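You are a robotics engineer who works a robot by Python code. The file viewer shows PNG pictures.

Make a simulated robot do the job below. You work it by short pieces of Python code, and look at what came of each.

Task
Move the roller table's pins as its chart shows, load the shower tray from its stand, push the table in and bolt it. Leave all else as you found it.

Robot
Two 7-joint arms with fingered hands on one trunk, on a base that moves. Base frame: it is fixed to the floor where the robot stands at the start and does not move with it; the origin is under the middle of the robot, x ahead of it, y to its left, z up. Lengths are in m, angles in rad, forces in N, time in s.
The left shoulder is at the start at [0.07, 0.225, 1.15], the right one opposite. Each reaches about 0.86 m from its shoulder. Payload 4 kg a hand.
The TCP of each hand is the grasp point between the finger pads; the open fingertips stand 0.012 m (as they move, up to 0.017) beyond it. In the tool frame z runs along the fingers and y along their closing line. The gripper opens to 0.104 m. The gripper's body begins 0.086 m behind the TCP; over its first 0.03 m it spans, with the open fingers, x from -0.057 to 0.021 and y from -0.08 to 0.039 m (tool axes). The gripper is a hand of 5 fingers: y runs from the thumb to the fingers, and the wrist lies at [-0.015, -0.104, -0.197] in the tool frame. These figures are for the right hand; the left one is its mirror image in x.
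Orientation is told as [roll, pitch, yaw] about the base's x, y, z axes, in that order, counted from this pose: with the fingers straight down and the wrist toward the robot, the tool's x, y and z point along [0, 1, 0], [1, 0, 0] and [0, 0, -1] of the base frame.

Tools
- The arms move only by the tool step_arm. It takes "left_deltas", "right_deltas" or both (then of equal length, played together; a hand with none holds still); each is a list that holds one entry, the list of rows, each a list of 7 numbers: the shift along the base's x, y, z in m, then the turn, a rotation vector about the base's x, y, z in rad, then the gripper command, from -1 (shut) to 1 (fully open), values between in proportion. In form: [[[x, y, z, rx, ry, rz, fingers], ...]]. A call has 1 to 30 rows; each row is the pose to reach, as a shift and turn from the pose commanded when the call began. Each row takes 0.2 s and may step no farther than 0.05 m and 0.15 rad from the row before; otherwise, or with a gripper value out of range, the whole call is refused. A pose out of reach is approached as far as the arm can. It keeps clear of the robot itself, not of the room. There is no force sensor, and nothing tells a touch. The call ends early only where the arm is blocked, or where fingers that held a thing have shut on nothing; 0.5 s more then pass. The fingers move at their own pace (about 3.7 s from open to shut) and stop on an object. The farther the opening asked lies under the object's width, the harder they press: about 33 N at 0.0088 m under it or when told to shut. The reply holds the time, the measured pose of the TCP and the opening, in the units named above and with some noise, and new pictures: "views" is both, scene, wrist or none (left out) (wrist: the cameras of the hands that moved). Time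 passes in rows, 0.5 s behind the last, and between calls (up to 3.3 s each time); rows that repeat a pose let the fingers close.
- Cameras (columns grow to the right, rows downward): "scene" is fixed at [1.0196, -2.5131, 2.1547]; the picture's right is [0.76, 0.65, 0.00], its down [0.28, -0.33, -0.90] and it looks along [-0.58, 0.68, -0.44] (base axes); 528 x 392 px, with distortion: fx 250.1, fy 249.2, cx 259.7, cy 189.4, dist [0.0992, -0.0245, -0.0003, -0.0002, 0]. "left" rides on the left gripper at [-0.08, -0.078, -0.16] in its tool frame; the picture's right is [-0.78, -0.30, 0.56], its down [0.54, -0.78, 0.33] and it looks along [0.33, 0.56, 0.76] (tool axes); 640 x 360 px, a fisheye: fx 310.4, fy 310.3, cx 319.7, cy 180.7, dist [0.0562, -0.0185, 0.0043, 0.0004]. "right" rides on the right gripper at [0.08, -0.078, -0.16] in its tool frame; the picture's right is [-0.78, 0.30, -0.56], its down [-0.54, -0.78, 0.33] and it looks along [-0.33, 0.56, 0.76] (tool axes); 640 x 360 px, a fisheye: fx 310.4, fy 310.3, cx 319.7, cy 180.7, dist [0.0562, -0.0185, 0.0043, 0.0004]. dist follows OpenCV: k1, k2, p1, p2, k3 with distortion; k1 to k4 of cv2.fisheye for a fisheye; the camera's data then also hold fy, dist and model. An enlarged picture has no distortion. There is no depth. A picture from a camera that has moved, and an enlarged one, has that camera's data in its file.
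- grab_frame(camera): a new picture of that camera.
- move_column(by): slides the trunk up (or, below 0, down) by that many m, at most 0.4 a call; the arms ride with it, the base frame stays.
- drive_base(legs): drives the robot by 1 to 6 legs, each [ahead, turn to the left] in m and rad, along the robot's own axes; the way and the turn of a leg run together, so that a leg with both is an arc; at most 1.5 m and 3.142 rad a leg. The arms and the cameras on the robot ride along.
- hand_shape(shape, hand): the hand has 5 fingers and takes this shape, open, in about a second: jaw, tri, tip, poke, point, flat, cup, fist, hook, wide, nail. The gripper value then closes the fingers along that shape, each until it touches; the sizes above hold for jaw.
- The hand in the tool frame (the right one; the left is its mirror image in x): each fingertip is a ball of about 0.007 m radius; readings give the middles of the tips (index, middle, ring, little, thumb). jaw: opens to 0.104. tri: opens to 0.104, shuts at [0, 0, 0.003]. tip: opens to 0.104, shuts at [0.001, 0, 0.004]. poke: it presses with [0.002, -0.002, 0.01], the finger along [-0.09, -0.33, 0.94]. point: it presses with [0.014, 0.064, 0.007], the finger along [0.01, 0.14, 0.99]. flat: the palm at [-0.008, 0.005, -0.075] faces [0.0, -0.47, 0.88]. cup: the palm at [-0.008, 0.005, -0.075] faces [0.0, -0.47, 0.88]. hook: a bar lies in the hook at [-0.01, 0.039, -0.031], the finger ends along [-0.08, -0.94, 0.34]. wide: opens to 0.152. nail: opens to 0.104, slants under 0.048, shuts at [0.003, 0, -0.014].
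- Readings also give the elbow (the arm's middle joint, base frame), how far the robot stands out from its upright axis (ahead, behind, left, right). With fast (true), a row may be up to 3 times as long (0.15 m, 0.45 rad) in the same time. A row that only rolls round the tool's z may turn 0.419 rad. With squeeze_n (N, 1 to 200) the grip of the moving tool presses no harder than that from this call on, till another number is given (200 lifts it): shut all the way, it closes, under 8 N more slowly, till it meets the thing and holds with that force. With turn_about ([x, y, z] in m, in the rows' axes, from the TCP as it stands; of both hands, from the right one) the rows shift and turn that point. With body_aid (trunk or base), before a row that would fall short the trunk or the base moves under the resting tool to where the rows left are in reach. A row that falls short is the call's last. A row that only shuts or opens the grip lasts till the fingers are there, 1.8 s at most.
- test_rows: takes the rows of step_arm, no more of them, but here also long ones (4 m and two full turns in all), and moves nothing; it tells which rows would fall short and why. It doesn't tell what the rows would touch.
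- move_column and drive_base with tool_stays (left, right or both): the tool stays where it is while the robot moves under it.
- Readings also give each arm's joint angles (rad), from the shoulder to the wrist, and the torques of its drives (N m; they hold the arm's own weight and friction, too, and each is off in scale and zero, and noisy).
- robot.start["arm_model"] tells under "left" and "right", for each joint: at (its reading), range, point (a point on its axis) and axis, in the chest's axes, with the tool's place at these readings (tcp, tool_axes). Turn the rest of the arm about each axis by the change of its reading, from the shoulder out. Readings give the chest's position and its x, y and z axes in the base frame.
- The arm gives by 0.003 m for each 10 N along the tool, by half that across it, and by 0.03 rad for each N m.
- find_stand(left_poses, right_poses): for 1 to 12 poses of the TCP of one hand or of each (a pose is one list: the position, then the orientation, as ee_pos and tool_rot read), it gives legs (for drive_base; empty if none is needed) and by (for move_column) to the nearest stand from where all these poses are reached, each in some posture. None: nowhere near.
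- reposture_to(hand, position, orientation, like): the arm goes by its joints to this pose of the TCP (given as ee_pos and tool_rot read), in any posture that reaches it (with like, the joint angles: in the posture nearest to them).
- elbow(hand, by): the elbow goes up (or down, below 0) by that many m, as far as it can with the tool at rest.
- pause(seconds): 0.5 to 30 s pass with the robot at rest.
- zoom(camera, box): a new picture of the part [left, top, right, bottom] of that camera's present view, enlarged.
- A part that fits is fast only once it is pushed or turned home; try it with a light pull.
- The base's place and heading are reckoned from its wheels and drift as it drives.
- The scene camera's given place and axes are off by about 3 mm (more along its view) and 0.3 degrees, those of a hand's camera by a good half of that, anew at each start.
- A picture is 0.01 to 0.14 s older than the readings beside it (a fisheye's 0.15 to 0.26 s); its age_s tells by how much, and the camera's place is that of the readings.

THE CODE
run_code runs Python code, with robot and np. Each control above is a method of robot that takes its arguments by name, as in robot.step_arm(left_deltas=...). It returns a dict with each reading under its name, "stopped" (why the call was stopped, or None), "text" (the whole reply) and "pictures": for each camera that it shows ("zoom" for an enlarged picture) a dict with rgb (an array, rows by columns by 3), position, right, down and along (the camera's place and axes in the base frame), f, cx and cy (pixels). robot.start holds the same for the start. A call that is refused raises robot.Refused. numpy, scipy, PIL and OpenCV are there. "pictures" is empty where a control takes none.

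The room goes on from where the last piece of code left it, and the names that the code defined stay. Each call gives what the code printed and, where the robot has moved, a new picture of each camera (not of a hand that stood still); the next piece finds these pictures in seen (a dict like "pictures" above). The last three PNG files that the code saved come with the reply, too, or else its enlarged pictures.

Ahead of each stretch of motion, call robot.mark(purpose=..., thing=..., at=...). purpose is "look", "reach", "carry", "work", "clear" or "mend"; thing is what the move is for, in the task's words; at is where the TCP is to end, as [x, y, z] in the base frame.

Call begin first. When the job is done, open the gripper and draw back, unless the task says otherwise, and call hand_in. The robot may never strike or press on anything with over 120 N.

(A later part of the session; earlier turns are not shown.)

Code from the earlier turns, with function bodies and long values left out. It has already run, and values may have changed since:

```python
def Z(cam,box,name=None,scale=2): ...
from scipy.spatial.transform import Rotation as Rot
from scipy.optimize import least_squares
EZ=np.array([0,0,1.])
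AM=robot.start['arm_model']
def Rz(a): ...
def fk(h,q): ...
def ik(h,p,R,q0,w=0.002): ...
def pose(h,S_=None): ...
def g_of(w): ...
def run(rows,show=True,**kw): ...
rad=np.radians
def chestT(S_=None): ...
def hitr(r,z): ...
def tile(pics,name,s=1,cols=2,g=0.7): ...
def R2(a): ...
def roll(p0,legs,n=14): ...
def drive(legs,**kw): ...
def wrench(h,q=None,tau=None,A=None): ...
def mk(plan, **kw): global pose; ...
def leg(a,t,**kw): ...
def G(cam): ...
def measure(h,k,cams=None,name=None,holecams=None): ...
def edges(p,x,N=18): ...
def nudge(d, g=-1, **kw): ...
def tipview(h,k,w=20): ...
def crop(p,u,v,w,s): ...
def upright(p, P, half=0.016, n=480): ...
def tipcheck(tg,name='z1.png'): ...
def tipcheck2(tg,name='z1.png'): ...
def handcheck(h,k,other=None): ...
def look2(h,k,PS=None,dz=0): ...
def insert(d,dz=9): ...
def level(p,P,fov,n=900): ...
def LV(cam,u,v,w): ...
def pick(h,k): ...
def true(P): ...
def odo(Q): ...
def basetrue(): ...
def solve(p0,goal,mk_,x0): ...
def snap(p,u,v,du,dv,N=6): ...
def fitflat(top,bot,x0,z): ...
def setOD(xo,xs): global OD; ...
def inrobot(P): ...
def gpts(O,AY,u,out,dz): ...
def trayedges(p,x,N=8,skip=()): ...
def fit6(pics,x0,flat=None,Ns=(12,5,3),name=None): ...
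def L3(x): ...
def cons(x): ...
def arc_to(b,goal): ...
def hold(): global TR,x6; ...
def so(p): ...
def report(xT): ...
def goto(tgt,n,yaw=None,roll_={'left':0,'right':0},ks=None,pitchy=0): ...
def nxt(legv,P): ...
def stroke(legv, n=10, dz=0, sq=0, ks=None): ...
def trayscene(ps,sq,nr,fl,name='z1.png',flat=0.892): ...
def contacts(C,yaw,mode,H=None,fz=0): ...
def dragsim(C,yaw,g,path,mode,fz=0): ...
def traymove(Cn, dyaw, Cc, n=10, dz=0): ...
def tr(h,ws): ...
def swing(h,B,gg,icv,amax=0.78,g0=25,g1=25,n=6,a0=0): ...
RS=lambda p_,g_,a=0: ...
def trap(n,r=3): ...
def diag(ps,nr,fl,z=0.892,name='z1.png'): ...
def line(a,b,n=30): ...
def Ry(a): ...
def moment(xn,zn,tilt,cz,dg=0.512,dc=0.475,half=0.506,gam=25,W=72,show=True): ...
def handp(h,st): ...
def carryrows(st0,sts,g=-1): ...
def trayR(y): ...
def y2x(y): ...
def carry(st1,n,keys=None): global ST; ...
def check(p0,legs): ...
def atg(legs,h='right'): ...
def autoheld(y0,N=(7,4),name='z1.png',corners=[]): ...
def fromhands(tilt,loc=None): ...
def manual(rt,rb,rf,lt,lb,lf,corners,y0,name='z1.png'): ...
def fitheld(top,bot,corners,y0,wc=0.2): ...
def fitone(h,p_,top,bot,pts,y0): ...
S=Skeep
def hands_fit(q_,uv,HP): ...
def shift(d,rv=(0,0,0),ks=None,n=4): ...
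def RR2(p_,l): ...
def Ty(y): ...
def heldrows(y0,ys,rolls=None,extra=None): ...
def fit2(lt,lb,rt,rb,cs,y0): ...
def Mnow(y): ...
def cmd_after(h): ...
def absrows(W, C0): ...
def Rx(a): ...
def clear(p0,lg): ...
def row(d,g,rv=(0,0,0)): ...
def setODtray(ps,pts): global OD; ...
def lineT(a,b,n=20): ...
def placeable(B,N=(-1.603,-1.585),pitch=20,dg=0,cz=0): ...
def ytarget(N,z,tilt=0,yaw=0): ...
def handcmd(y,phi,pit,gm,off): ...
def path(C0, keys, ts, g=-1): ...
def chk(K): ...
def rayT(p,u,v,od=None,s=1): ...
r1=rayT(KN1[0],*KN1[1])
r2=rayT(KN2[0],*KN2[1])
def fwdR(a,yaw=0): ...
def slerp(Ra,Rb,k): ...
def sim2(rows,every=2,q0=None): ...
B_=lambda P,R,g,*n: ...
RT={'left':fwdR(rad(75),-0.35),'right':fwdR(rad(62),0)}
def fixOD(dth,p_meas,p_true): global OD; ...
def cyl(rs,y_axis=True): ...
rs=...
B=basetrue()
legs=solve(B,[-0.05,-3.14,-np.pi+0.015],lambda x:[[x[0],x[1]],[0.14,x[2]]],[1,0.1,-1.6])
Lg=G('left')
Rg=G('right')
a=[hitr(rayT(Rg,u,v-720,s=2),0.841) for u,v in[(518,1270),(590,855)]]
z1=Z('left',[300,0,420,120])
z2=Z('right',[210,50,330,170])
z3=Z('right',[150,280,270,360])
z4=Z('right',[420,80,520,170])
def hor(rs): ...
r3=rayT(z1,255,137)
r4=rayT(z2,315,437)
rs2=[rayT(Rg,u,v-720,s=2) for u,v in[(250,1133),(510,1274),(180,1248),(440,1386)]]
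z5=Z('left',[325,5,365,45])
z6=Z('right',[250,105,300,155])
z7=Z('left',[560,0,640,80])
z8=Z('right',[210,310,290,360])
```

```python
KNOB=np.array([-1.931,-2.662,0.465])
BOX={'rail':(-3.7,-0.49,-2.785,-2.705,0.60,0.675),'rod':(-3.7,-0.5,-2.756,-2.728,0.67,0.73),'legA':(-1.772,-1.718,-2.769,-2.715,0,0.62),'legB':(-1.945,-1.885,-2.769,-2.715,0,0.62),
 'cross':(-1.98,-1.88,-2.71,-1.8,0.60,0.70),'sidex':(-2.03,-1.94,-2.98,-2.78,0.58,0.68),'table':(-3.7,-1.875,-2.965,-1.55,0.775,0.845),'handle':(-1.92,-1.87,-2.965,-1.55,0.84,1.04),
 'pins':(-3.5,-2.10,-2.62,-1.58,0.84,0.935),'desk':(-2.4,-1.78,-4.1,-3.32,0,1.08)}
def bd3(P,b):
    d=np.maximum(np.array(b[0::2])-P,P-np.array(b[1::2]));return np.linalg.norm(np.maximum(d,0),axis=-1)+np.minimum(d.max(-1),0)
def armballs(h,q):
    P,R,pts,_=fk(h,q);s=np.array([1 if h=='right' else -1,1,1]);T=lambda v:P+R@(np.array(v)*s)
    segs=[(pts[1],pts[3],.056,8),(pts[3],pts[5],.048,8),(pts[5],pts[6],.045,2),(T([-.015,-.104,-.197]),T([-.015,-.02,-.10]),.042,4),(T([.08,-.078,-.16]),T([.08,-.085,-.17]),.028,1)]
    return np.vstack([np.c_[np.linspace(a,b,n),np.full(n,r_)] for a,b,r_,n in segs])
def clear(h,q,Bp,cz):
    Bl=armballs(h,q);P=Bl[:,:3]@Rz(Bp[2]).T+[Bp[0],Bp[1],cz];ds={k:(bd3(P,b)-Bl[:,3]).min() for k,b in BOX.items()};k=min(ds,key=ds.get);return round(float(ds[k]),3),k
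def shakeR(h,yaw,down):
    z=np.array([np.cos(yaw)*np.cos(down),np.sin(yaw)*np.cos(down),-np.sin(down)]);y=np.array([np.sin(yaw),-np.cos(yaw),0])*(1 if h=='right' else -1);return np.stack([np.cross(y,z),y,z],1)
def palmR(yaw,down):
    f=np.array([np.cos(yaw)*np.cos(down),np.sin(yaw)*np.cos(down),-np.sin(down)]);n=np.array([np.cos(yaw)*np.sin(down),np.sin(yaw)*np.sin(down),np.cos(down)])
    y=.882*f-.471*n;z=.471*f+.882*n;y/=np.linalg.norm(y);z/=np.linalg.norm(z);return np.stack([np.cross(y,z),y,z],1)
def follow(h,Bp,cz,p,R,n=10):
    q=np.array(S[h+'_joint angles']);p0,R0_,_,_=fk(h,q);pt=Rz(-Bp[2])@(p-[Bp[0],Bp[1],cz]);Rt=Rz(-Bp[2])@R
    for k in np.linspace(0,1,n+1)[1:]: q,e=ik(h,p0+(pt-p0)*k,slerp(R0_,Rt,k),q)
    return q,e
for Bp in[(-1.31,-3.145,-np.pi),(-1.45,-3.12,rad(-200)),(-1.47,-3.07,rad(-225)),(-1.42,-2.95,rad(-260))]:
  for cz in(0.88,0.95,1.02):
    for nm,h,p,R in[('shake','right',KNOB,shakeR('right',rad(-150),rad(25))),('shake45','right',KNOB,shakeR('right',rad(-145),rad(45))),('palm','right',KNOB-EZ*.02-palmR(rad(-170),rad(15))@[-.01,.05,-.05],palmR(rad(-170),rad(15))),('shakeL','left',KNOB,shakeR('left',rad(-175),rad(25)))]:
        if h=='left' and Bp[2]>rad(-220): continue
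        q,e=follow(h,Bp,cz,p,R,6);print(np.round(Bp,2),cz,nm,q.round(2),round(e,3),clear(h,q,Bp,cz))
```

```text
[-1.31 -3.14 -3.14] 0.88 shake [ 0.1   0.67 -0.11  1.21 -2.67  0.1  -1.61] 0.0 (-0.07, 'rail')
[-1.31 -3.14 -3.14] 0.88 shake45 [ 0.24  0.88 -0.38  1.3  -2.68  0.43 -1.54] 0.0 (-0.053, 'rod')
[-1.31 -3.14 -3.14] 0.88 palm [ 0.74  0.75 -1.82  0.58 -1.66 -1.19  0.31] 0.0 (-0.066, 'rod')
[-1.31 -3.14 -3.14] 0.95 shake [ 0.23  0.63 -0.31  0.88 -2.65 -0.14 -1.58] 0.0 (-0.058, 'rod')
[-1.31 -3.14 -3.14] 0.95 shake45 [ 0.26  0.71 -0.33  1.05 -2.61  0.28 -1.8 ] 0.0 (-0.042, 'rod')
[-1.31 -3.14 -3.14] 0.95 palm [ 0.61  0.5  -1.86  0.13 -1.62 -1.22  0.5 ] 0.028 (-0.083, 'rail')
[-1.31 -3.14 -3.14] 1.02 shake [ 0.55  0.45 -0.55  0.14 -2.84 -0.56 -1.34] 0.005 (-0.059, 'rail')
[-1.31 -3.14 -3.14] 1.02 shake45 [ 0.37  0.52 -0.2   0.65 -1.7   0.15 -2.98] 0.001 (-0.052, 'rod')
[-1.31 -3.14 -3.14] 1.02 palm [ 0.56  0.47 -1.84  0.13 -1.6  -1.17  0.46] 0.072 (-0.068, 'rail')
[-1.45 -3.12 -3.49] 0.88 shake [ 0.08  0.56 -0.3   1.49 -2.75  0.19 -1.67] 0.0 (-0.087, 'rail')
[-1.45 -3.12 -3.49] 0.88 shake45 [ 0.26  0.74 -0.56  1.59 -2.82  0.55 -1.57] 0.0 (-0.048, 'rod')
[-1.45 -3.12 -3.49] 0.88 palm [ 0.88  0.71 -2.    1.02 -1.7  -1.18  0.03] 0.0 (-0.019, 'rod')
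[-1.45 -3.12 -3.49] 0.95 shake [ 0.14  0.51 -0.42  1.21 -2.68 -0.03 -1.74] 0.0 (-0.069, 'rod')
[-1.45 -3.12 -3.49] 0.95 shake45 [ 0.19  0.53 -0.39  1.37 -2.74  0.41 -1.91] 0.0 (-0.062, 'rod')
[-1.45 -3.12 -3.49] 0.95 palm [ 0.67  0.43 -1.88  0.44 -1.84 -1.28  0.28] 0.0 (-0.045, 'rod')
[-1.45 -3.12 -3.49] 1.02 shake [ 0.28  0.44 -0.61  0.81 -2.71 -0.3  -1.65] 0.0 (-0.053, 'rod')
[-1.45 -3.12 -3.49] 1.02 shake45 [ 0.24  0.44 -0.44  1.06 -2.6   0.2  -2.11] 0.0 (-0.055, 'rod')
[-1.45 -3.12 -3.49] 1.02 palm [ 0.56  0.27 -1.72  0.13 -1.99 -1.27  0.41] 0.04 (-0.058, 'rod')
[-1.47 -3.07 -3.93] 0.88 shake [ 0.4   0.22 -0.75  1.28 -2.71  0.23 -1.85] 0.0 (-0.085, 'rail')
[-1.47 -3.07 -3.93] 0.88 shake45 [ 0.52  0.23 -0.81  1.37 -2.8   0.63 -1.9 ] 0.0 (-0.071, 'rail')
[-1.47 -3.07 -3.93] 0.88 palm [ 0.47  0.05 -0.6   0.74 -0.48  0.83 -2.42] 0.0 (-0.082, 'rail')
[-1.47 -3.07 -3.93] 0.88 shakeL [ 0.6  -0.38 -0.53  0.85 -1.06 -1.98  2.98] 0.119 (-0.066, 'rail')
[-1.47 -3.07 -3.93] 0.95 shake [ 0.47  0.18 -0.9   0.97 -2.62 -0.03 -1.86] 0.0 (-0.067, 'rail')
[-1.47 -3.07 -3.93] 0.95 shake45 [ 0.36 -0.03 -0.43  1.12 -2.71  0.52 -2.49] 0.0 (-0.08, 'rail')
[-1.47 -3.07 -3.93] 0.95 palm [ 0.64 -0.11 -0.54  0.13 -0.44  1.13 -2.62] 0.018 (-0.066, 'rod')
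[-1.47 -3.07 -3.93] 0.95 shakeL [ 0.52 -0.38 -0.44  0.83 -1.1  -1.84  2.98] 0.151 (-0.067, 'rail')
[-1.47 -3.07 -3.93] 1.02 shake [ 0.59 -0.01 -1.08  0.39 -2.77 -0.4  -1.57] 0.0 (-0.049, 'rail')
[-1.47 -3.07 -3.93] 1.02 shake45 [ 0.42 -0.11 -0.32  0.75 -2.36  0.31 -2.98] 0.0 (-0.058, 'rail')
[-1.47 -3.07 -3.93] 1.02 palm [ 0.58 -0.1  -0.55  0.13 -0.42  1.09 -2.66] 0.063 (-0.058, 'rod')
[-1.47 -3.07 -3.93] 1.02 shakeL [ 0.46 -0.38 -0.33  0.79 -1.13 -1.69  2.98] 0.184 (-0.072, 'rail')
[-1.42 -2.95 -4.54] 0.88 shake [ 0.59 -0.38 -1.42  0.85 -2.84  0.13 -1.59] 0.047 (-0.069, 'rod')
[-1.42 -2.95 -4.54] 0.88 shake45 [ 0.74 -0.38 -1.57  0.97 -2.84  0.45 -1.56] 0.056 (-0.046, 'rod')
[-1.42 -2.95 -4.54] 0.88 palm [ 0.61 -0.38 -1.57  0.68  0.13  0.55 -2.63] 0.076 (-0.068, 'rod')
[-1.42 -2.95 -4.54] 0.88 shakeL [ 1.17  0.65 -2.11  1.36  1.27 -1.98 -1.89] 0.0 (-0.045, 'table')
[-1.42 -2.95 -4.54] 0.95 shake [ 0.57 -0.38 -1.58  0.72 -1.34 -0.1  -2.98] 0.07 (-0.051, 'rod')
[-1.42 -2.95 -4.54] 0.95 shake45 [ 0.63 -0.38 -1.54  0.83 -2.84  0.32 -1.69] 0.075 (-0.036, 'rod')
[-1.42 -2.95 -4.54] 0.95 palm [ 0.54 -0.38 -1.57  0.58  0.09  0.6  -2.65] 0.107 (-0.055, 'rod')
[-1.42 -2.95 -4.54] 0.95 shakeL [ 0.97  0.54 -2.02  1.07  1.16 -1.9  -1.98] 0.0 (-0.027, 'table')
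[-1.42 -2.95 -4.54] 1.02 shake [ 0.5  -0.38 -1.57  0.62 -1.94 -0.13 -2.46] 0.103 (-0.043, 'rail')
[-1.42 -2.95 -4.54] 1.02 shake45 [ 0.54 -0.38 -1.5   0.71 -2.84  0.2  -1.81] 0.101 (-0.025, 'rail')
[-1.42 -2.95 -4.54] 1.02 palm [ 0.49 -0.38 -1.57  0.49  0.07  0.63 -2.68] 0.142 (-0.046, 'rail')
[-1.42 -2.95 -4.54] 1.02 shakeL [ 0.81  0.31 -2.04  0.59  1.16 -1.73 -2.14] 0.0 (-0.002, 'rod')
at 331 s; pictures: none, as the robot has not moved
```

```python
q=np.array(S['right_joint angles']);P,R,pts,_=fk('right',q);L1=np.linalg.norm(pts[3]-pts[1]);L2=np.linalg.norm(pts[5]-pts[3]);print(L1,L2,R.T@(pts[5]-P),R.T@(pts[6]-P),R.T@fk('right',q)[3][6])
def ikE(h,p,R,q0,el,w=0.05):
    rg=np.array(AM[h]['range'])
    def f(q):
        P,RR,pts,_=fk(h,q);return np.r_[P-p,0.3*Rot.from_matrix(RR@R.T).as_rotvec(),0.0005*(q-q0),w*(pts[3]-el)]
    s=least_squares(f,np.clip(q0,rg[:,0]+.03,rg[:,1]-.03),bounds=(rg[:,0]+.02,rg[:,1]-.02));return s.x,np.linalg.norm(s.fun[:6])
def sweep(h,Bp,cz,p,R):
    s=1 if h=='right' else -1
    Sh=np.r_[np.array(Bp[:2])+R2(Bp[2])@[.07,-s*.225],cz];W=p+R@[-.015*s,-.104,-.197];d=np.linalg.norm(W-Sh)
    if d>L1+L2-0.03: return None
    u=(W-Sh)/d;a=(L1**2-L2**2+d*d)/2/d;rho=np.sqrt(L1**2-a*a);up=EZ-u*u[2];up/=np.linalg.norm(up);sd=np.cross(u,up)*s;out=[]
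    for an in range(0,181,30):
        E=Sh+a*u+rho*(np.cos(rad(an))*up+np.sin(rad(an))*sd)
        Bl=np.r_[np.c_[np.linspace(Sh,E,10),np.full(10,.056)],np.c_[np.linspace(E,W,10),np.full(10,.05)],np.c_[np.linspace(W,p+R@[-.015*s,-.02,-.1],4),np.full(4,.045)]]
        out.append(int(1000*min((bd3(Bl[:,:3],b)-Bl[:,3]).min() for b in BOX.values())))
    return round(d,2),out
for Bp in[(-1.31,-3.145,-np.pi),(-1.45,-3.10,rad(-200)),(-1.40,-3.02,rad(-195)),(-1.42,-2.98,rad(-190)),(-1.45,-2.98,rad(-215)),(-1.42,-2.92,rad(-200))]:
  for cz in(0.86,0.93,1.0):
    print(np.round(Bp,2),cz,[sweep('right',Bp,cz,KNOB,R) for R in(shakeR('right',rad(-135),rad(30)),shakeR('right',rad(-125),rad(45)))],sweep('right',Bp,cz,KNOB-EZ*.02-palmR(rad(-155),rad(20))@[-.01,.05,-.05],palmR(rad(-155),rad(20))))
for Bp in[(-1.33,-2.85,rad(-270)),(-1.33,-2.80,rad(-270))]:
  for cz in(0.93,1.0):
    print(np.round(Bp,2),cz,[sweep('left',Bp,cz,KNOB,R) for R in(shakeR('left',rad(-190),rad(30)),shakeR('left',rad(-180),rad(45)))])
```

```text
0.3306223028340197 0.310641629188227 [-0.015  -0.1045 -0.1973] [-0.0151 -0.0713 -0.1533] [-0.      0.6019  0.7986]
[-1.31 -3.14 -3.14] 0.86 [(np.float64(0.56), [2, 24, 8, -33, -66, -72, -17]), (np.float64(0.56), [18, 25, 25, -19, -57, -85, -40])] None
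[-1.31 -3.14 -3.14] 0.93 [(np.float64(0.6), [-5, 9, 13, -21, -62, -76, -73]), (np.float64(0.6), [12, 25, 25, 0, -50, -61, -77])] None
[-1.31 -3.14 -3.14] 1.0 [None, None] None
[-1.45 -3.1  -3.49] 0.86 [(np.float64(0.5), [29, 50, 34, -10, -60, -82, -16]), (np.float64(0.49), [25, 25, 25, 3, -51, -91, -31])] (np.float64(0.57), [2, 6, -10, -40, -60, -86, -39])
[-1.45 -3.1  -3.49] 0.93 [(np.float64(0.54), [26, 47, 51, 21, -32, -82, -47]), (np.float64(0.54), [25, 25, 25, 25, -19, -70, -61])] None
[-1.45 -3.1  -3.49] 1.0 [(np.float64(0.59), [17, 34, 39, 26, -19, -66, -76]), (np.float64(0.58), [25, 25, 25, 25, 0, -54, -65])] None
[-1.4  -3.02 -3.4 ] 0.86 [(np.float64(0.48), [38, 54, 53, 27, -9, -55, -74]), (np.float64(0.48), [25, 25, 25, 25, 0, -48, -83])] (np.float64(0.56), [29, 36, 28, 7, -23, -58, -83])
[-1.4  -3.02 -3.4 ] 0.93 [(np.float64(0.53), [36, 52, 55, 55, 20, -36, -82]), (np.float64(0.52), [25, 25, 25, 25, 25, -25, -84])] (np.float64(0.61), [30, 44, 43, 25, -2, -36, -74])
[-1.4  -3.02 -3.4 ] 1.0 [(np.float64(0.58), [31, 49, 52, 52, 37, -23, -66]), (np.float64(0.57), [25, 25, 25, 25, 25, -9, -66])] None
[-1.42 -2.98 -3.32] 0.86 [(np.float64(0.44), [47, 55, 55, 47, 16, -29, -91]), (np.float64(0.43), [25, 25, 25, 25, 22, -20, -86])] (np.float64(0.52), [44, 44, 44, 32, 5, -35, -87])
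[-1.42 -2.98 -3.32] 0.93 [(np.float64(0.49), [46, 55, 55, 55, 49, -14, -92]), (np.float64(0.48), [25, 25, 25, 25, 25, -3, -84])] (np.float64(0.57), [44, 44, 44, 44, 28, -19, -71])
[-1.42 -2.98 -3.32] 1.0 [(np.float64(0.55), [43, 53, 55, 55, 53, -2, -65]), (np.float64(0.53), [25, 25, 25, 25, 25, 10, -58])] None
[-1.45 -2.98 -3.75] 0.86 [(np.float64(0.49), [37, 54, 55, 41, 10, -28, -86]), (np.float64(0.49), [25, 25, 25, 25, 16, -20, -79])] (np.float64(0.56), [34, 44, 37, 21, 0, -31, -76])
[-1.45 -2.98 -3.75] 0.93 [(np.float64(0.54), [35, 52, 55, 55, 40, -12, -80]), (np.float64(0.53), [25, 25, 25, 25, 25, -1, -71])] None
[-1.45 -2.98 -3.75] 1.0 [(np.float64(0.59), [30, 49, 52, 53, 48, 0, -49]), (np.float64(0.58), [25, 25, 25, 25, 25, 13, -43])] None
[-1.42 -2.92 -3.49] 0.86 [(np.float64(0.45), [45, 55, 55, 55, 55, 31, -32]), (np.float64(0.45), [25, 25, 25, 25, 25, 25, -27])] (np.float64(0.53), [44, 44, 44, 44, 44, 23, -28])
[-1.42 -2.92 -3.49] 0.93 [(np.float64(0.5), [44, 55, 55, 55, 55, 46, -31]), (np.float64(0.49), [25, 25, 25, 25, 25, 25, -26])] (np.float64(0.58), [44, 44, 44, 44, 44, 35, -18])
[-1.42 -2.92 -3.49] 1.0 [(np.float64(0.56), [42, 54, 55, 55, 55, 50, -25]), (np.float64(0.54), [25, 25, 25, 25, 25, 25, -21])] None
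[-1.33 -2.85 -4.71] 0.93 [(np.float64(0.46), [30, -27, -34, -70, -64, -46, -46]), (np.float64(0.46), [23, -38, -48, -55, -76, -61, -64])]
[-1.33 -2.85 -4.71] 1.0 [(np.float64(0.52), [30, 0, -15, -59, -80, -74, -81]), (np.float64(0.52), [29, -19, -28, -41, -63, -70, -67])]
[-1.33 -2.8  -4.71] 0.93 [(np.float64(0.44), [4, -41, -39, -73, -65, -49, -70]), (np.float64(0.44), [-3, -54, -49, -57, -76, -64, -93])]
[-1.33 -2.8  -4.71] 1.0 [(np.float64(0.5), [23, -17, -19, -61, -77, -84, -70]), (np.float64(0.5), [7, -36, -32, -42, -61, -69, -67])]
at 331 s; pictures: none, as the robot has not moved
```

```python
HB=inrobot(odo([-0.594,-2.80,1.005]));print(HB)
Rh=fwdR(rad(36),rad(1.0));zt=Rh[:,2]
plan={'right':[B_(HB-0.062*zt+EZ*0.008,slerp(RT['right'],Rh,0.85),1.0,4),B_(HB+0.018*zt,Rh,1.0,4)]}
rows=mk(plan);sim2(rows,2);t=robot.test_rows(**rows)['text'].split('\n')[0];print(t)
rows1={'right_deltas':[rows['right_deltas'][0]]}
if 'every row' in t:
    robot.mark(purpose='reach',thing="roller table's handle",at=[float(v) for v in plan['right'][-1][0]])
    r=run(rows1);print(wrench('right'),S['right_fingertips'])
    Rg=G('right');z7=Z('left',[560,0,640,80]);tile([Rg,z7],'a.png',1.5,1,0.55)
```

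```text
[ 0.5147 -0.3493  1.005 ]
right
0 [ 2.11  1.73 -2.23  2.44 -2.84  0.78 -1.9 ] 0.0 tcp [-0.565 -2.807  1.099] el [-0.12 -2.61  1.21] wr [-0.37 -2.8   1.2 ] cam [-0.41 -2.89  1.19]
2 [ 2.42  2.2  -2.55  2.44 -2.84  0.53 -2.34] 0.024 tcp [-0.546 -2.802  1.065] el [-0.03 -2.67  1.09] wr [-0.32 -2.77  1.15] cam [-0.38 -2.89  1.12]
4 [ 2.36  2.33 -2.55  2.38 -2.84  0.3  -2.46] 0.049 tcp [-0.548 -2.801  1.035] el [-0.   -2.7   1.08] wr [-0.31 -2.75  1.11] cam [-0.38 -2.88  1.07]
6 [ 2.34  2.24 -2.55  2.29 -2.84  0.22 -2.4 ] 0.083 tcp [-0.582 -2.8    1.007] el [-0.02 -2.68  1.1 ] wr [-0.32 -2.73  1.11] cam [-0.41 -2.88  1.04]
7 [ 2.34  2.15 -2.55  2.23 -2.84  0.19 -2.34] 0.106 tcp [-0.609 -2.8    0.994] el [-0.03 -2.66  1.11] wr [-0.34 -2.72  1.11] cam [-0.43 -2.88  1.03]
right hand would fall short: row 2, 3, 4, 5, 6, 7, 8 (row 2: joint 5 at its end (1 is at the shoulder); short by 0.02 m and 0.087 rad; another posture of the arm reaches the last pose; with body_aid the robot looks for a place from which the rows are in reach)
at 331 s; pictures: scene
```

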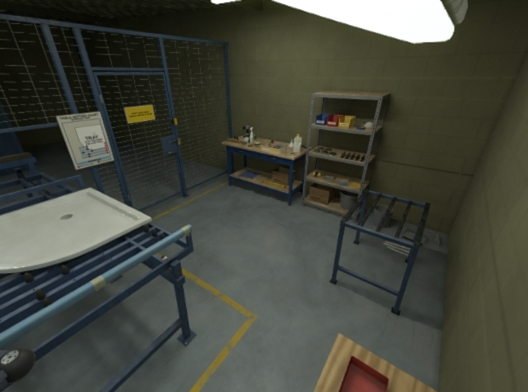

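```python
for a in(45,50,55,60,65):
    Rh=fwdR(rad(a),rad(1.0));zt=Rh[:,2]
    plan={'right':[B_(HB-0.062*zt+[.008,0,.006],Rh,1.0,4),B_(HB+0.018*zt,Rh,1.0,4)]};rows=mk(plan)
    q=np.array(S['right_joint angles']);c,A=chestT();qs=[]
    for w in plan['right']: q,e=ik('right',A.T@(w[0]-c),A.T@w[1],q);qs.append(q.round(2))
    print(a,robot.test_rows(**rows)['text'].split('\n')[0][:100],qs)
def post(h,Bp,cz,p,R,an,q0):
    s=1 if h=='right' else -1
    Sh=np.r_[np.array(Bp[:2])+R2(Bp[2])@[.07,-s*.225],cz];W=p+R@[-.015*s,-.104,-.197];d=np.linalg.norm(W-Sh)
    u=(W-Sh)/d;a=(L1**2-L2**2+d*d)/2/d;rho=np.sqrt(max(L1**2-a*a,0));up=EZ-u*u[2];up/=np.linalg.norm(up);sd=np.cross(u,up)*s
    E=Sh+a*u+rho*(np.cos(rad(an))*up+np.sin(rad(an))*sd);T=lambda v:Rz(-Bp[2])@(v-[Bp[0],Bp[1],cz])
    return ikE(h,T(p),Rz(-Bp[2])@R,np.array(q0,float),T(E))
Bp=(-1.43,-3.01,rad(-205))
for yw,dn in[(-135,30),(-150,30),(-150,15)]:
  for an in(0,30,60,90,120):
    q,e=post('right',Bp,0.93,KNOB,shakeR('right',rad(yw),rad(dn)),an,[.8,.8,-1.2,1.3,-1.5,.6,-2.]);q2,e2=post('right',Bp,0.93,KNOB,shakeR('right',rad(yw),rad(dn)),an,[.8,.8,-1.2,1.3,-2.6,-.6,-1.5])
    print(yw,dn,an,q.round(2),round(e,3),clear('right',q,Bp,.93),'|',q2.round(2),round(e2,3))
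```

```text
45 right hand would fall short: row 3, 4, 5, 6, 7, 8 (row 3: joint 3, 5 at its end (1 is at the shoulde [array([ 2.4 ,  2.16, -2.55,  2.4 , -2.84,  0.48, -2.31]), array([ 2.3 ,  1.95, -2.55,  2.22, -2.84,  0.34, -2.16])]
50 right hand would fall short: row 3, 4, 5, 6, 7, 8 (row 3: joint 3, 5 at its end (1 is at the shoulde [array([ 2.39,  2.01, -2.55,  2.39, -2.84,  0.59, -2.18]), array([ 2.28,  1.81, -2.55,  2.21, -2.84,  0.42, -2.04])]
55 right hand would fall short: row 4, 5, 6, 7, 8 (row 4: joint 3, 5 at its end (1 is at the shoulder); [array([ 2.38,  1.86, -2.55,  2.38, -2.84,  0.68, -2.04]), array([ 2.24,  1.67, -2.55,  2.19, -2.84,  0.5 , -1.92])]
60 right hand would fall short: row 6, 7, 8 (row 6: joint 3, 5 at its end (1 is at the shoulder); short [array([ 2.07,  1.69, -2.28,  2.37, -2.84,  0.73, -1.88]), array([-0.18,  1.03,  0.  ,  2.19, -2.84,  0.74, -2.35])]
65 every row is in reach [array([ 1.57,  1.62, -1.73,  2.33, -2.65,  0.76, -1.95]), array([-0.01,  1.31, -0.27,  2.18, -2.84,  0.74, -2.06])]
-135 30 0 [ 1.29  0.41 -2.55  1.31 -0.86 -0.79 -2.25] 0.0 (0.029, 'rail') | [ 0.37  0.52 -0.84  1.31 -2.84  0.1  -1.53] 0.001
-135 30 30 [ 1.29  0.41 -2.55  1.31 -0.86 -0.79 -2.25] 0.0 (0.03, 'rail') | [ 0.37  0.52 -0.84  1.31 -2.84  0.1  -1.53] 0.001
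-135 30 60 [ 1.12  0.57 -2.17  1.31 -0.98 -0.61 -2.46] 0.0 (0.03, 'rail') | [ 0.37  0.52 -0.84  1.31 -2.84  0.1  -1.53] 0.001
-135 30 90 [ 0.76  0.65 -1.55  1.31 -1.05 -0.33 -2.84] 0.0 (0.03, 'rail') | [ 0.37  0.52 -0.84  1.31 -2.84  0.11 -1.53] 0.001
-135 30 120 [ 0.66  0.64 -1.37  1.31 -1.02 -0.26 -2.98] 0.001 (0.03, 'rail') | [ 0.37  0.52 -0.83  1.31 -2.84  0.11 -1.54] 0.0
-150 30 0 [ 0.07  0.05 -0.18  1.41 -2.84  0.32 -2.16] 0.001 (-0.082, 'rail') | [ 0.07  0.05 -0.18  1.41 -2.84  0.32 -2.16] 0.001
-150 30 30 [ 0.07  0.06 -0.18  1.41 -2.84  0.31 -2.15] 0.001 (-0.082, 'rail') | [ 0.07  0.06 -0.18  1.41 -2.84  0.31 -2.15] 0.001
-150 30 60 [ 0.07  0.07 -0.19  1.41 -2.84  0.31 -2.14] 0.002 (-0.081, 'rail') | [ 0.07  0.07 -0.19  1.41 -2.84  0.31 -2.14] 0.002
-150 30 90 [ 0.07  0.07 -0.19  1.41 -2.84  0.31 -2.14] 0.002 (-0.081, 'rail') | [ 0.07  0.07 -0.19  1.41 -2.84  0.31 -2.14] 0.002
-150 30 120 [ 0.07  0.06 -0.19  1.41 -2.84  0.31 -2.15] 0.001 (-0.082, 'rail') | [ 0.07  0.06 -0.19  1.41 -2.84  0.31 -2.15] 0.001
-150 15 0 [ 1.15  0.32 -2.55  1.24 -0.69 -1.15 -2.13] 0.0 (0.012, 'legA') | [ 1.15  0.32 -2.55  1.24 -0.69 -1.15 -2.13] 0.0
-150 15 30 [ 1.15  0.32 -2.55  1.24 -0.69 -1.15 -2.13] 0.0 (0.012, 'legA') | [ 1.15  0.32 -2.55  1.24 -0.69 -1.15 -2.13] 0.0
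-150 15 60 [ 1.01  0.46 -2.21  1.24 -0.88 -1.01 -2.29] 0.0 (0.012, 'legA') | [ 1.01  0.46 -2.22  1.24 -0.88 -1.01 -2.29] 0.0
-150 15 90 [ 0.7   0.56 -1.63  1.24 -1.16 -0.74 -2.5 ] 0.0 (0.012, 'legA') | [ 0.7   0.56 -1.63  1.24 -1.16 -0.74 -2.5 ] 0.0
-150 15 120 [ 0.37  0.49 -1.03  1.24 -1.47 -0.44 -2.63] 0.0 (0.011, 'rod') | [ 0.37  0.49 -1.03  1.24 -1.47 -0.44 -2.63] 0.0
at 331 s; pictures: scene
```

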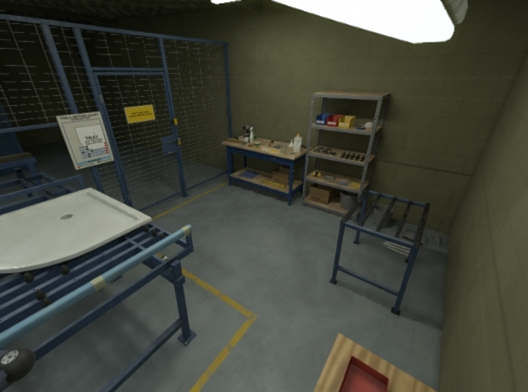

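```python
for a,yw in[(55,12),(55,18),(60,10),(60,15),(65,8),(65,12),(70,5),(70,10)]:
    Rh=fwdR(rad(a),rad(yw));zt=fwdR(rad(a))[:,2]
    plan={'right':[B_(HB-0.062*zt+[.004,0,.004],Rh,1.0,3),B_(HB+0.018*zt,Rh,1.0,4)]};rows=mk(plan)
    q=np.array(S['right_joint angles']);c,A=chestT();qs=[]
    for w in plan['right']: q,e=ik('right',A.T@(w[0]-c),A.T@w[1],q);qs.append(q.round(2))
    print(a,yw,robot.test_rows(**rows)['text'].split('\n')[0][:60],qs)
```

```text
55 12 right hand would fall short: row 5, 6, 7 (row 5: joint 3, 5  [array([ 2.01,  1.81, -2.26,  2.3 , -2.84,  0.38, -2.05]), array([ 2.2 ,  1.68, -2.55,  2.11, -2.84,  0.25, -2.02])]
55 18 right hand would fall short: row 6, 7 (row 6: joint 3, 5 at  [array([ 1.64,  1.77, -1.93,  2.24, -2.83,  0.2 , -2.04]), array([ 2.17,  1.65, -2.55,  2.06, -2.84,  0.12, -2.05])]
60 10 right hand would fall short: row 6, 7 (row 6: joint 3, 5 at  [array([ 1.56,  1.71, -1.8 ,  2.31, -2.75,  0.47, -2.  ]), array([-0.23,  1.31, -0.08,  2.12, -2.84,  0.46, -2.15])]
60 15 right hand would fall short: row 7 (row 7: joint 3, 5 at its [array([ 1.51,  1.73, -1.75,  2.26, -2.58,  0.35, -2.2 ]), array([-0.22,  1.41, -0.13,  2.08, -2.84,  0.31, -2.1 ])]
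65 8 every row is in reach [array([ 1.56,  1.67, -1.72,  2.29, -2.53,  0.59, -2.14]), array([ 0.19,  1.46, -0.54,  2.13, -2.84,  0.53, -1.97])]
65 12 every row is in reach [array([ 1.54,  1.68, -1.71,  2.26, -2.4 ,  0.51, -2.29]), array([ 0.69,  1.52, -1.07,  2.1 , -2.84,  0.41, -1.95])]
70 5 every row is in reach [array([ 1.59,  1.6 , -1.69,  2.27, -2.39,  0.74, -2.19]), array([ 1.42,  1.49, -1.78,  2.14, -2.76,  0.61, -1.9 ])]
70 10 every row is in reach [array([ 1.59,  1.62, -1.68,  2.24, -2.26,  0.65, -2.36]), array([ 1.41,  1.5 , -1.77,  2.11, -2.66,  0.5 , -2.05])]
at 331 s; pictures: scene
```

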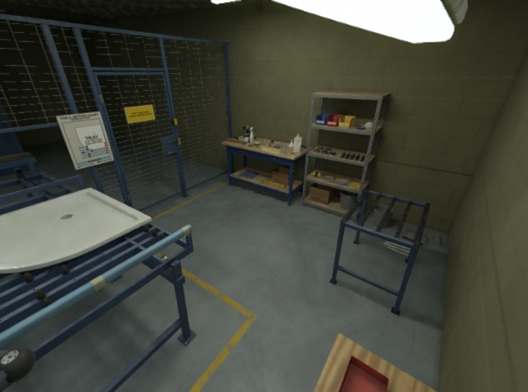

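```python
Rh=fwdR(rad(73),rad(5));zt=Rh[:,2];PG=HB+[0.001,0,-0.006]
plan={'right':[B_(PG+[-0.006,0,0.06],Rh,g_of(0.085),2),B_(PG,Rh,g_of(0.07),3),B_(PG,Rh,-1,1)]};rows=mk(plan)
t=robot.test_rows(**rows)['text'].split('\n')[0];print(t)
print(tr('right',[(PG,Rh),(PG+[.17,0,0],Rh)]))
if 'every row' in t:
    robot.mark(purpose='reach',thing="roller table's handle",at=[float(v) for v in plan['right'][-1][0]])
    r=run(rows);print(wrench('right'),S['right_fingertips'])
    Rg=G('right');z7=Z('left',[560,0,640,80]);tile([Rg,z7],'a.png',1.5,1,0.55)
```

```text
every row is in reach
every row is in reach
t 334.9 stopped None base [0.1968, -3.0594, -3.099] chest z 1.2416
  right [-0.3312, -2.7324, 0.9969] [-0.008, -0.275, -3.015] w 0.0377 q [1.445, 1.489, -1.731, 2.159, -2.546, 0.689, -2.07] tau [6.67, 1.34, 5.53, 0.69, -1.05, -1.24, -0.05] el [0.0585, -2.511, 1.2332]
  NOTE ["right joints allow a turn about the tool's z of: [5.585, -0.175]"]
[-2.2  0.1 -4.3 -0.6  2.1  0.5] [[0.0051, 0.0323, 0.0051], [-0.0107, 0.031, 0.0037], [-0.0283, 0.0318, -0.0006], [-0.0437, 0.035, -0.012], [0.0002, -0.0229, 0.0029]]
at 335 s; pictures: scene, right, a.png
```

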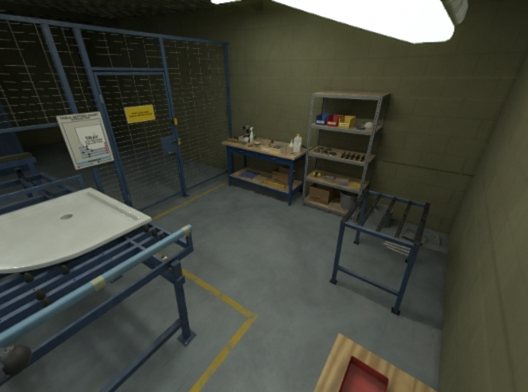

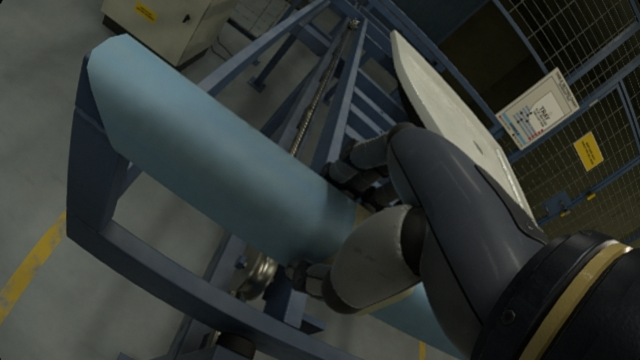

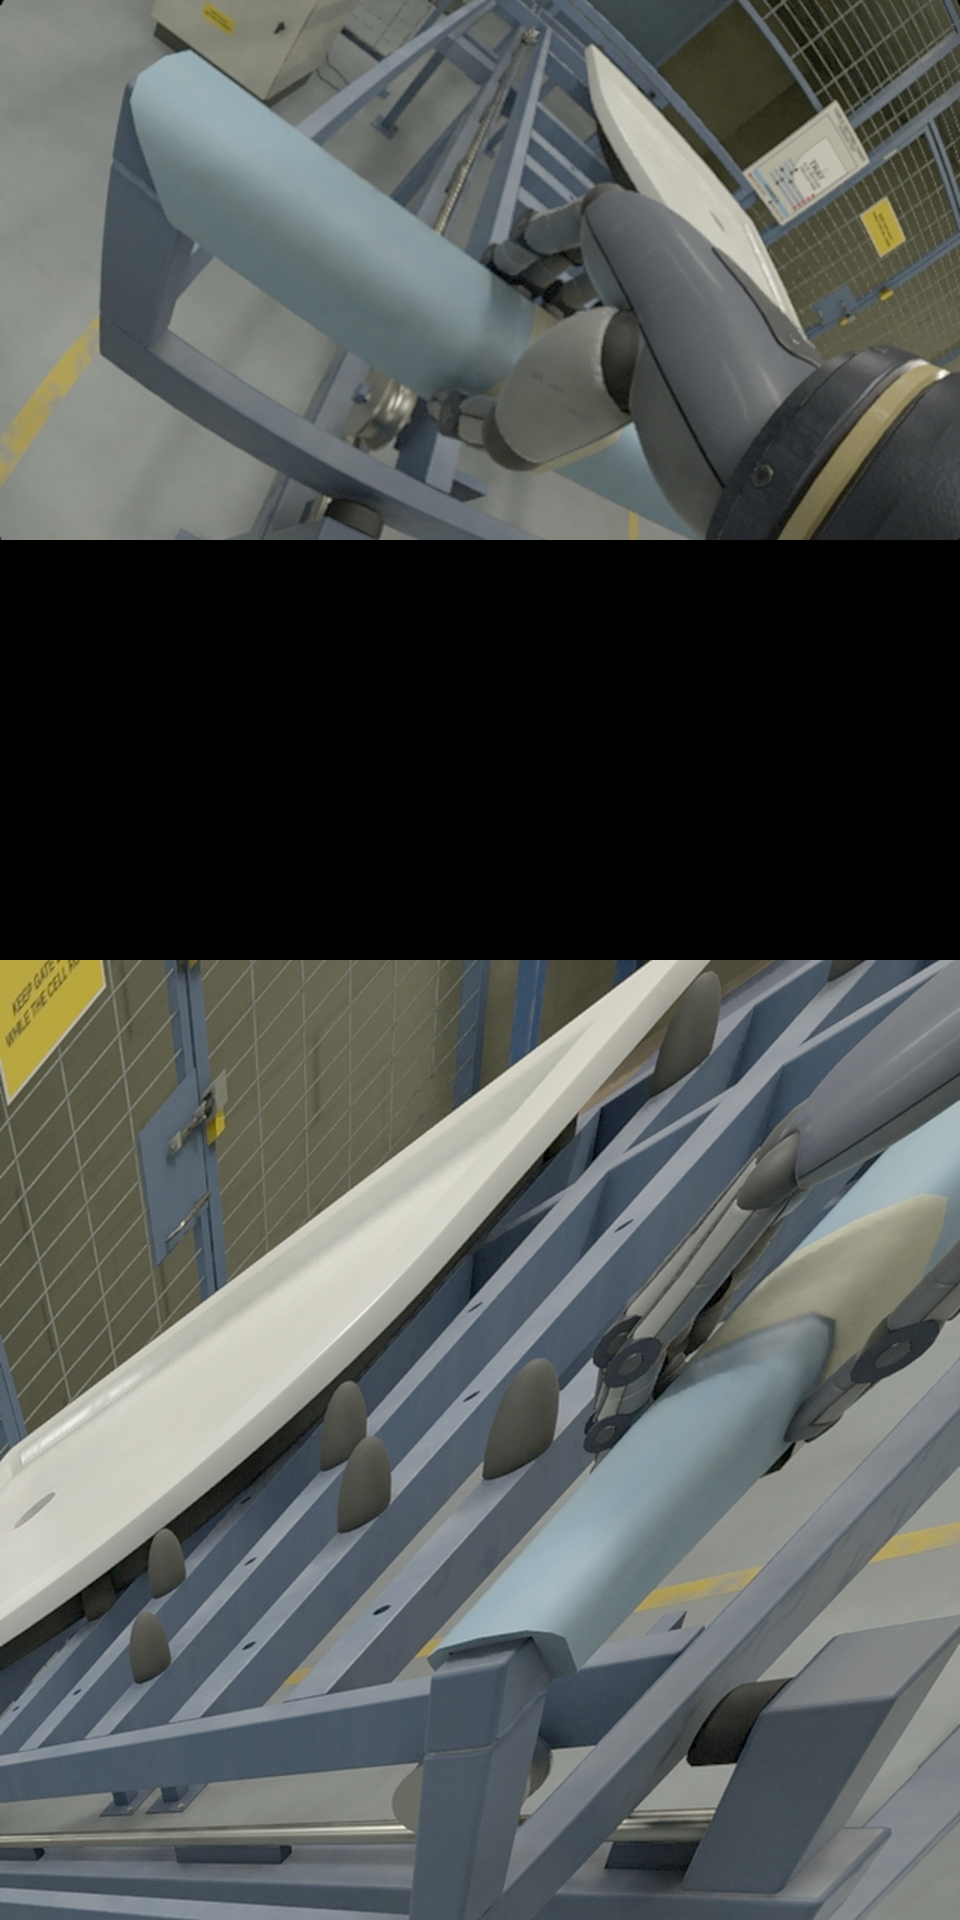

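```python
zc=Z('right',[490,62,586,158],'c.png',1.5)
robot.mark(purpose='work',thing="roller table",at=atg([[1.19,0.038]],'right'))
r=leg(1.19,0.038);print(basetrue(),np.degrees(basetrue()[2]),true(pose('right')[0]),wrench('right'),S['right_fingertips'])
Lg=G('left');Rg=G('right');tile([Lg,Rg],'b.png',2,1)
```

```text
t 365.1 stopped None base [-0.9889, -3.1202, -3.09] chest z 1.2424
  left [-1.4432, -3.3711, 1.1197] [-0.003, -0.254, 2.848] w 0.0783 q [1.339, 1.333, -1.148, 2.379, 1.065, -1.068, 0.805] tau [8.72, 2.52, 6.02, -0.51, -0.77, 0.71, -0.08] el [-1.1221, -3.6711, 1.2275]
  right [-1.5113, -2.8134, 0.9995] [0.003, -0.271, -2.984] w 0.0344 q [1.443, 1.482, -1.733, 2.173, -2.538, 0.682, -2.072] tau [8.55, 13.31, 6.56, -9.79, -3.61, 3.28, -0.6] el [-1.1331, -2.5752, 1.2335]
 room pose [-1.2439 -3.0276 -3.1729]
  took (1.19, 0.038, 30.2) expected pose [-1.2469 -3.0398 -3.1439]
[-1.279  -3.1353 -3.1684] -181.53697730061046 [-1.7758 -2.7885  0.9995] [-4.4 23.3 -1.3 -0.7  2.2  0. ] [[0.0059, 0.0256, 0.004], [-0.0114, 0.0264, 0.0029], [-0.0266, 0.0257, -0.0004], [-0.0422, 0.0279, -0.0121], [0.0115, -0.0275, 0.0029]]
at 365 s; pictures: scene, right, left, c.png, b.png
```

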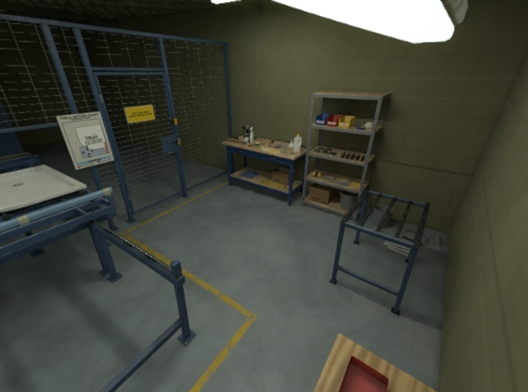

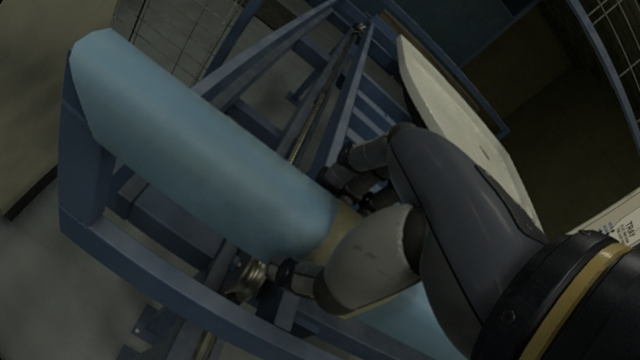

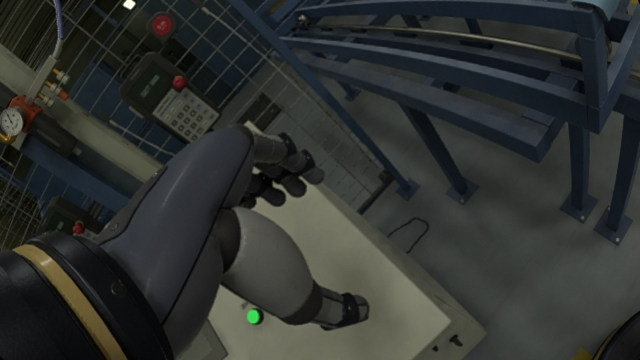

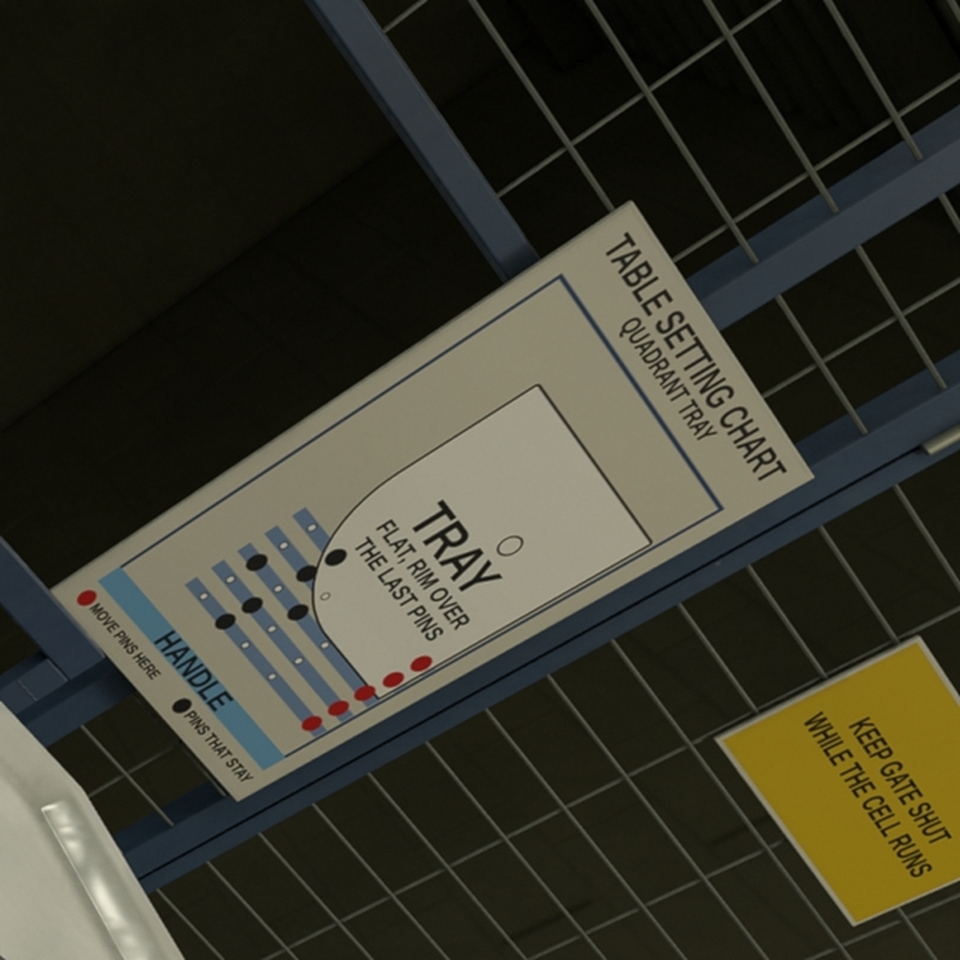

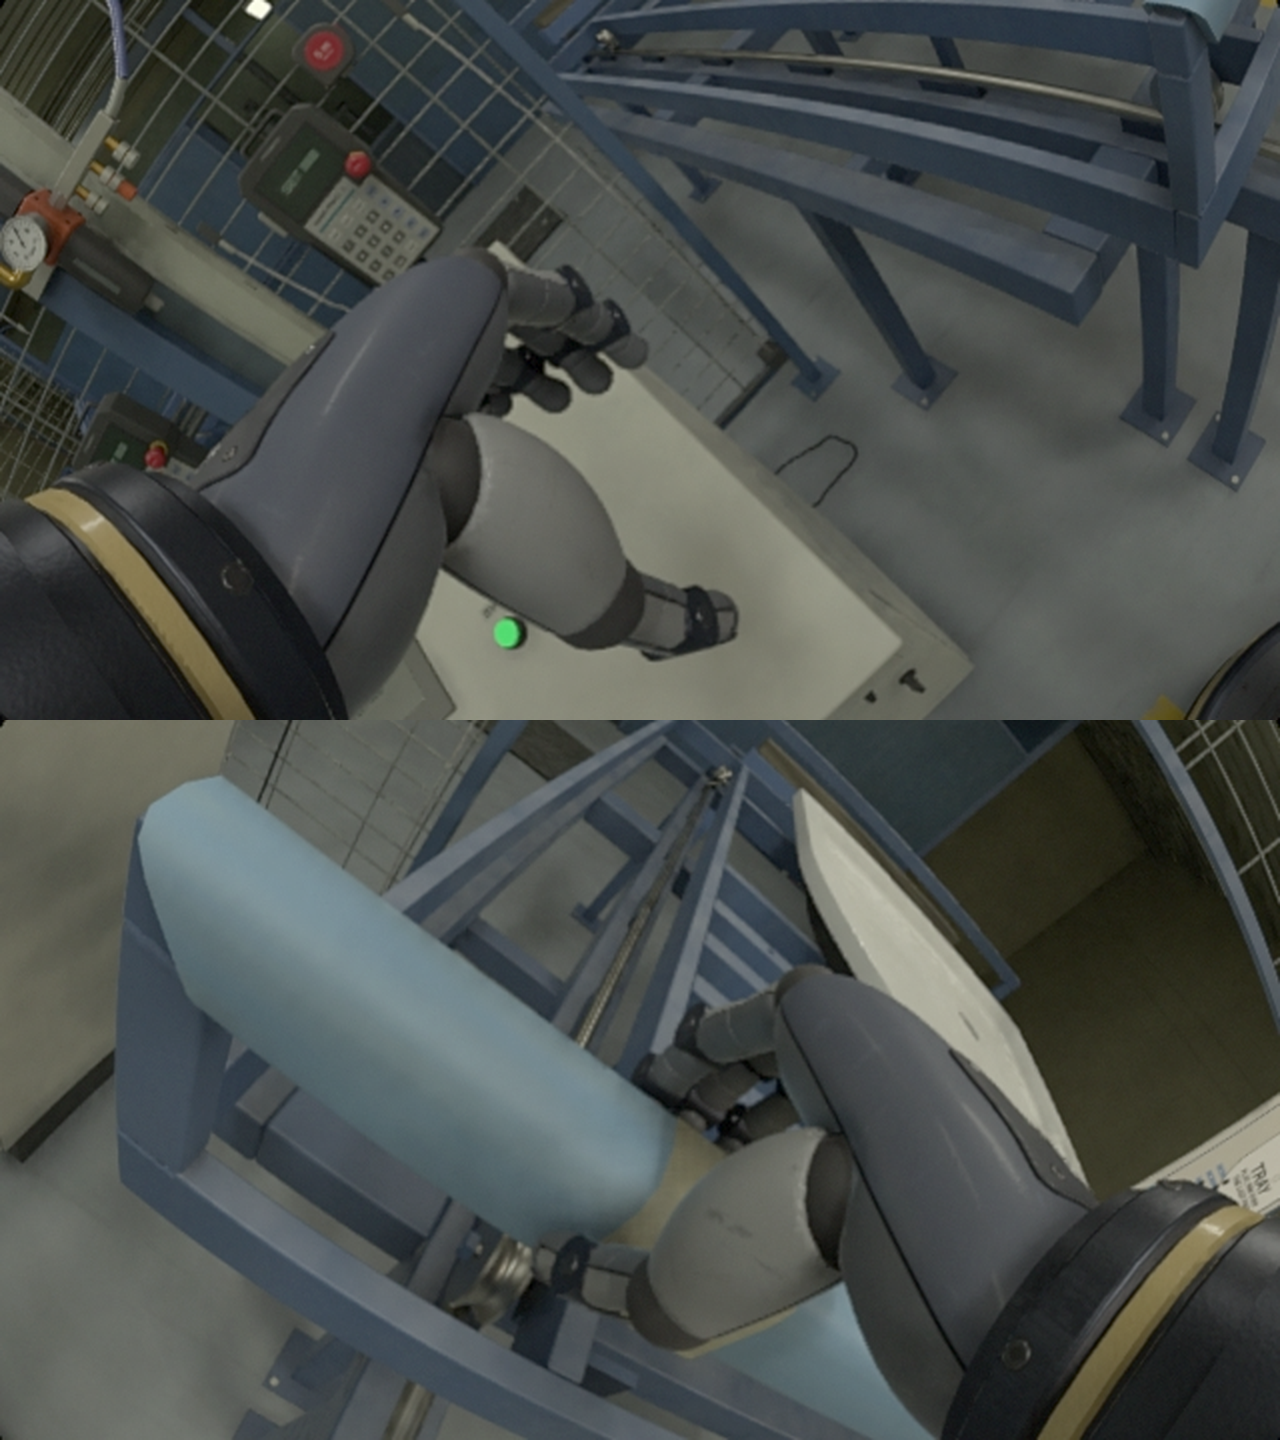

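```python
fa=np.array([hitr(rayT(Lg,u,v,s=2),0.005) for u,v in[(1187,460),(1239,491),(1266,440)]]);fb=np.array([hitr(rayT(Lg,u,v,s=2),0.005) for u,v in[(1121,417),(1169,446),(1197,401)]]);print(fa,fb)
a=[hitr(rayT(Rg,u,v-720,s=2),0.841) for u,v in[(580,1380),(748,765)]];print(a,np.degrees(np.arctan2(*(a[0]-a[1])[[1,0]])))
z1=Z('left',[540,0,640,75]);z2=Z('right',[210,260,330,360]);z3=Z('right',[330,0,400,60]);z4=Z('scene',[20,155,130,235])
tile([z1,z2,z3,z4],'a.png',1.1,2,0.5)
z5=Z('scene',[0,155,48,191]);z6=Z('left',[275,0,335,50]);tile([z5,z6],'b.png',1.1,2,0.5)
```

```text
[[-1.8135 -2.808   0.005 ]
 [-1.693  -2.8039  0.005 ]
 [-1.6969 -2.6871  0.005 ]] [[-1.9778 -2.8033  0.005 ]
 [-1.8598 -2.8032  0.005 ]
 [-1.8599 -2.6897  0.005 ]]
[array([-1.7875, -2.7016,  0.841 ]), array([-3.563 , -2.7042,  0.841 ])] 0.0836711747963955
at 365 s; pictures: a.png, b.png
```

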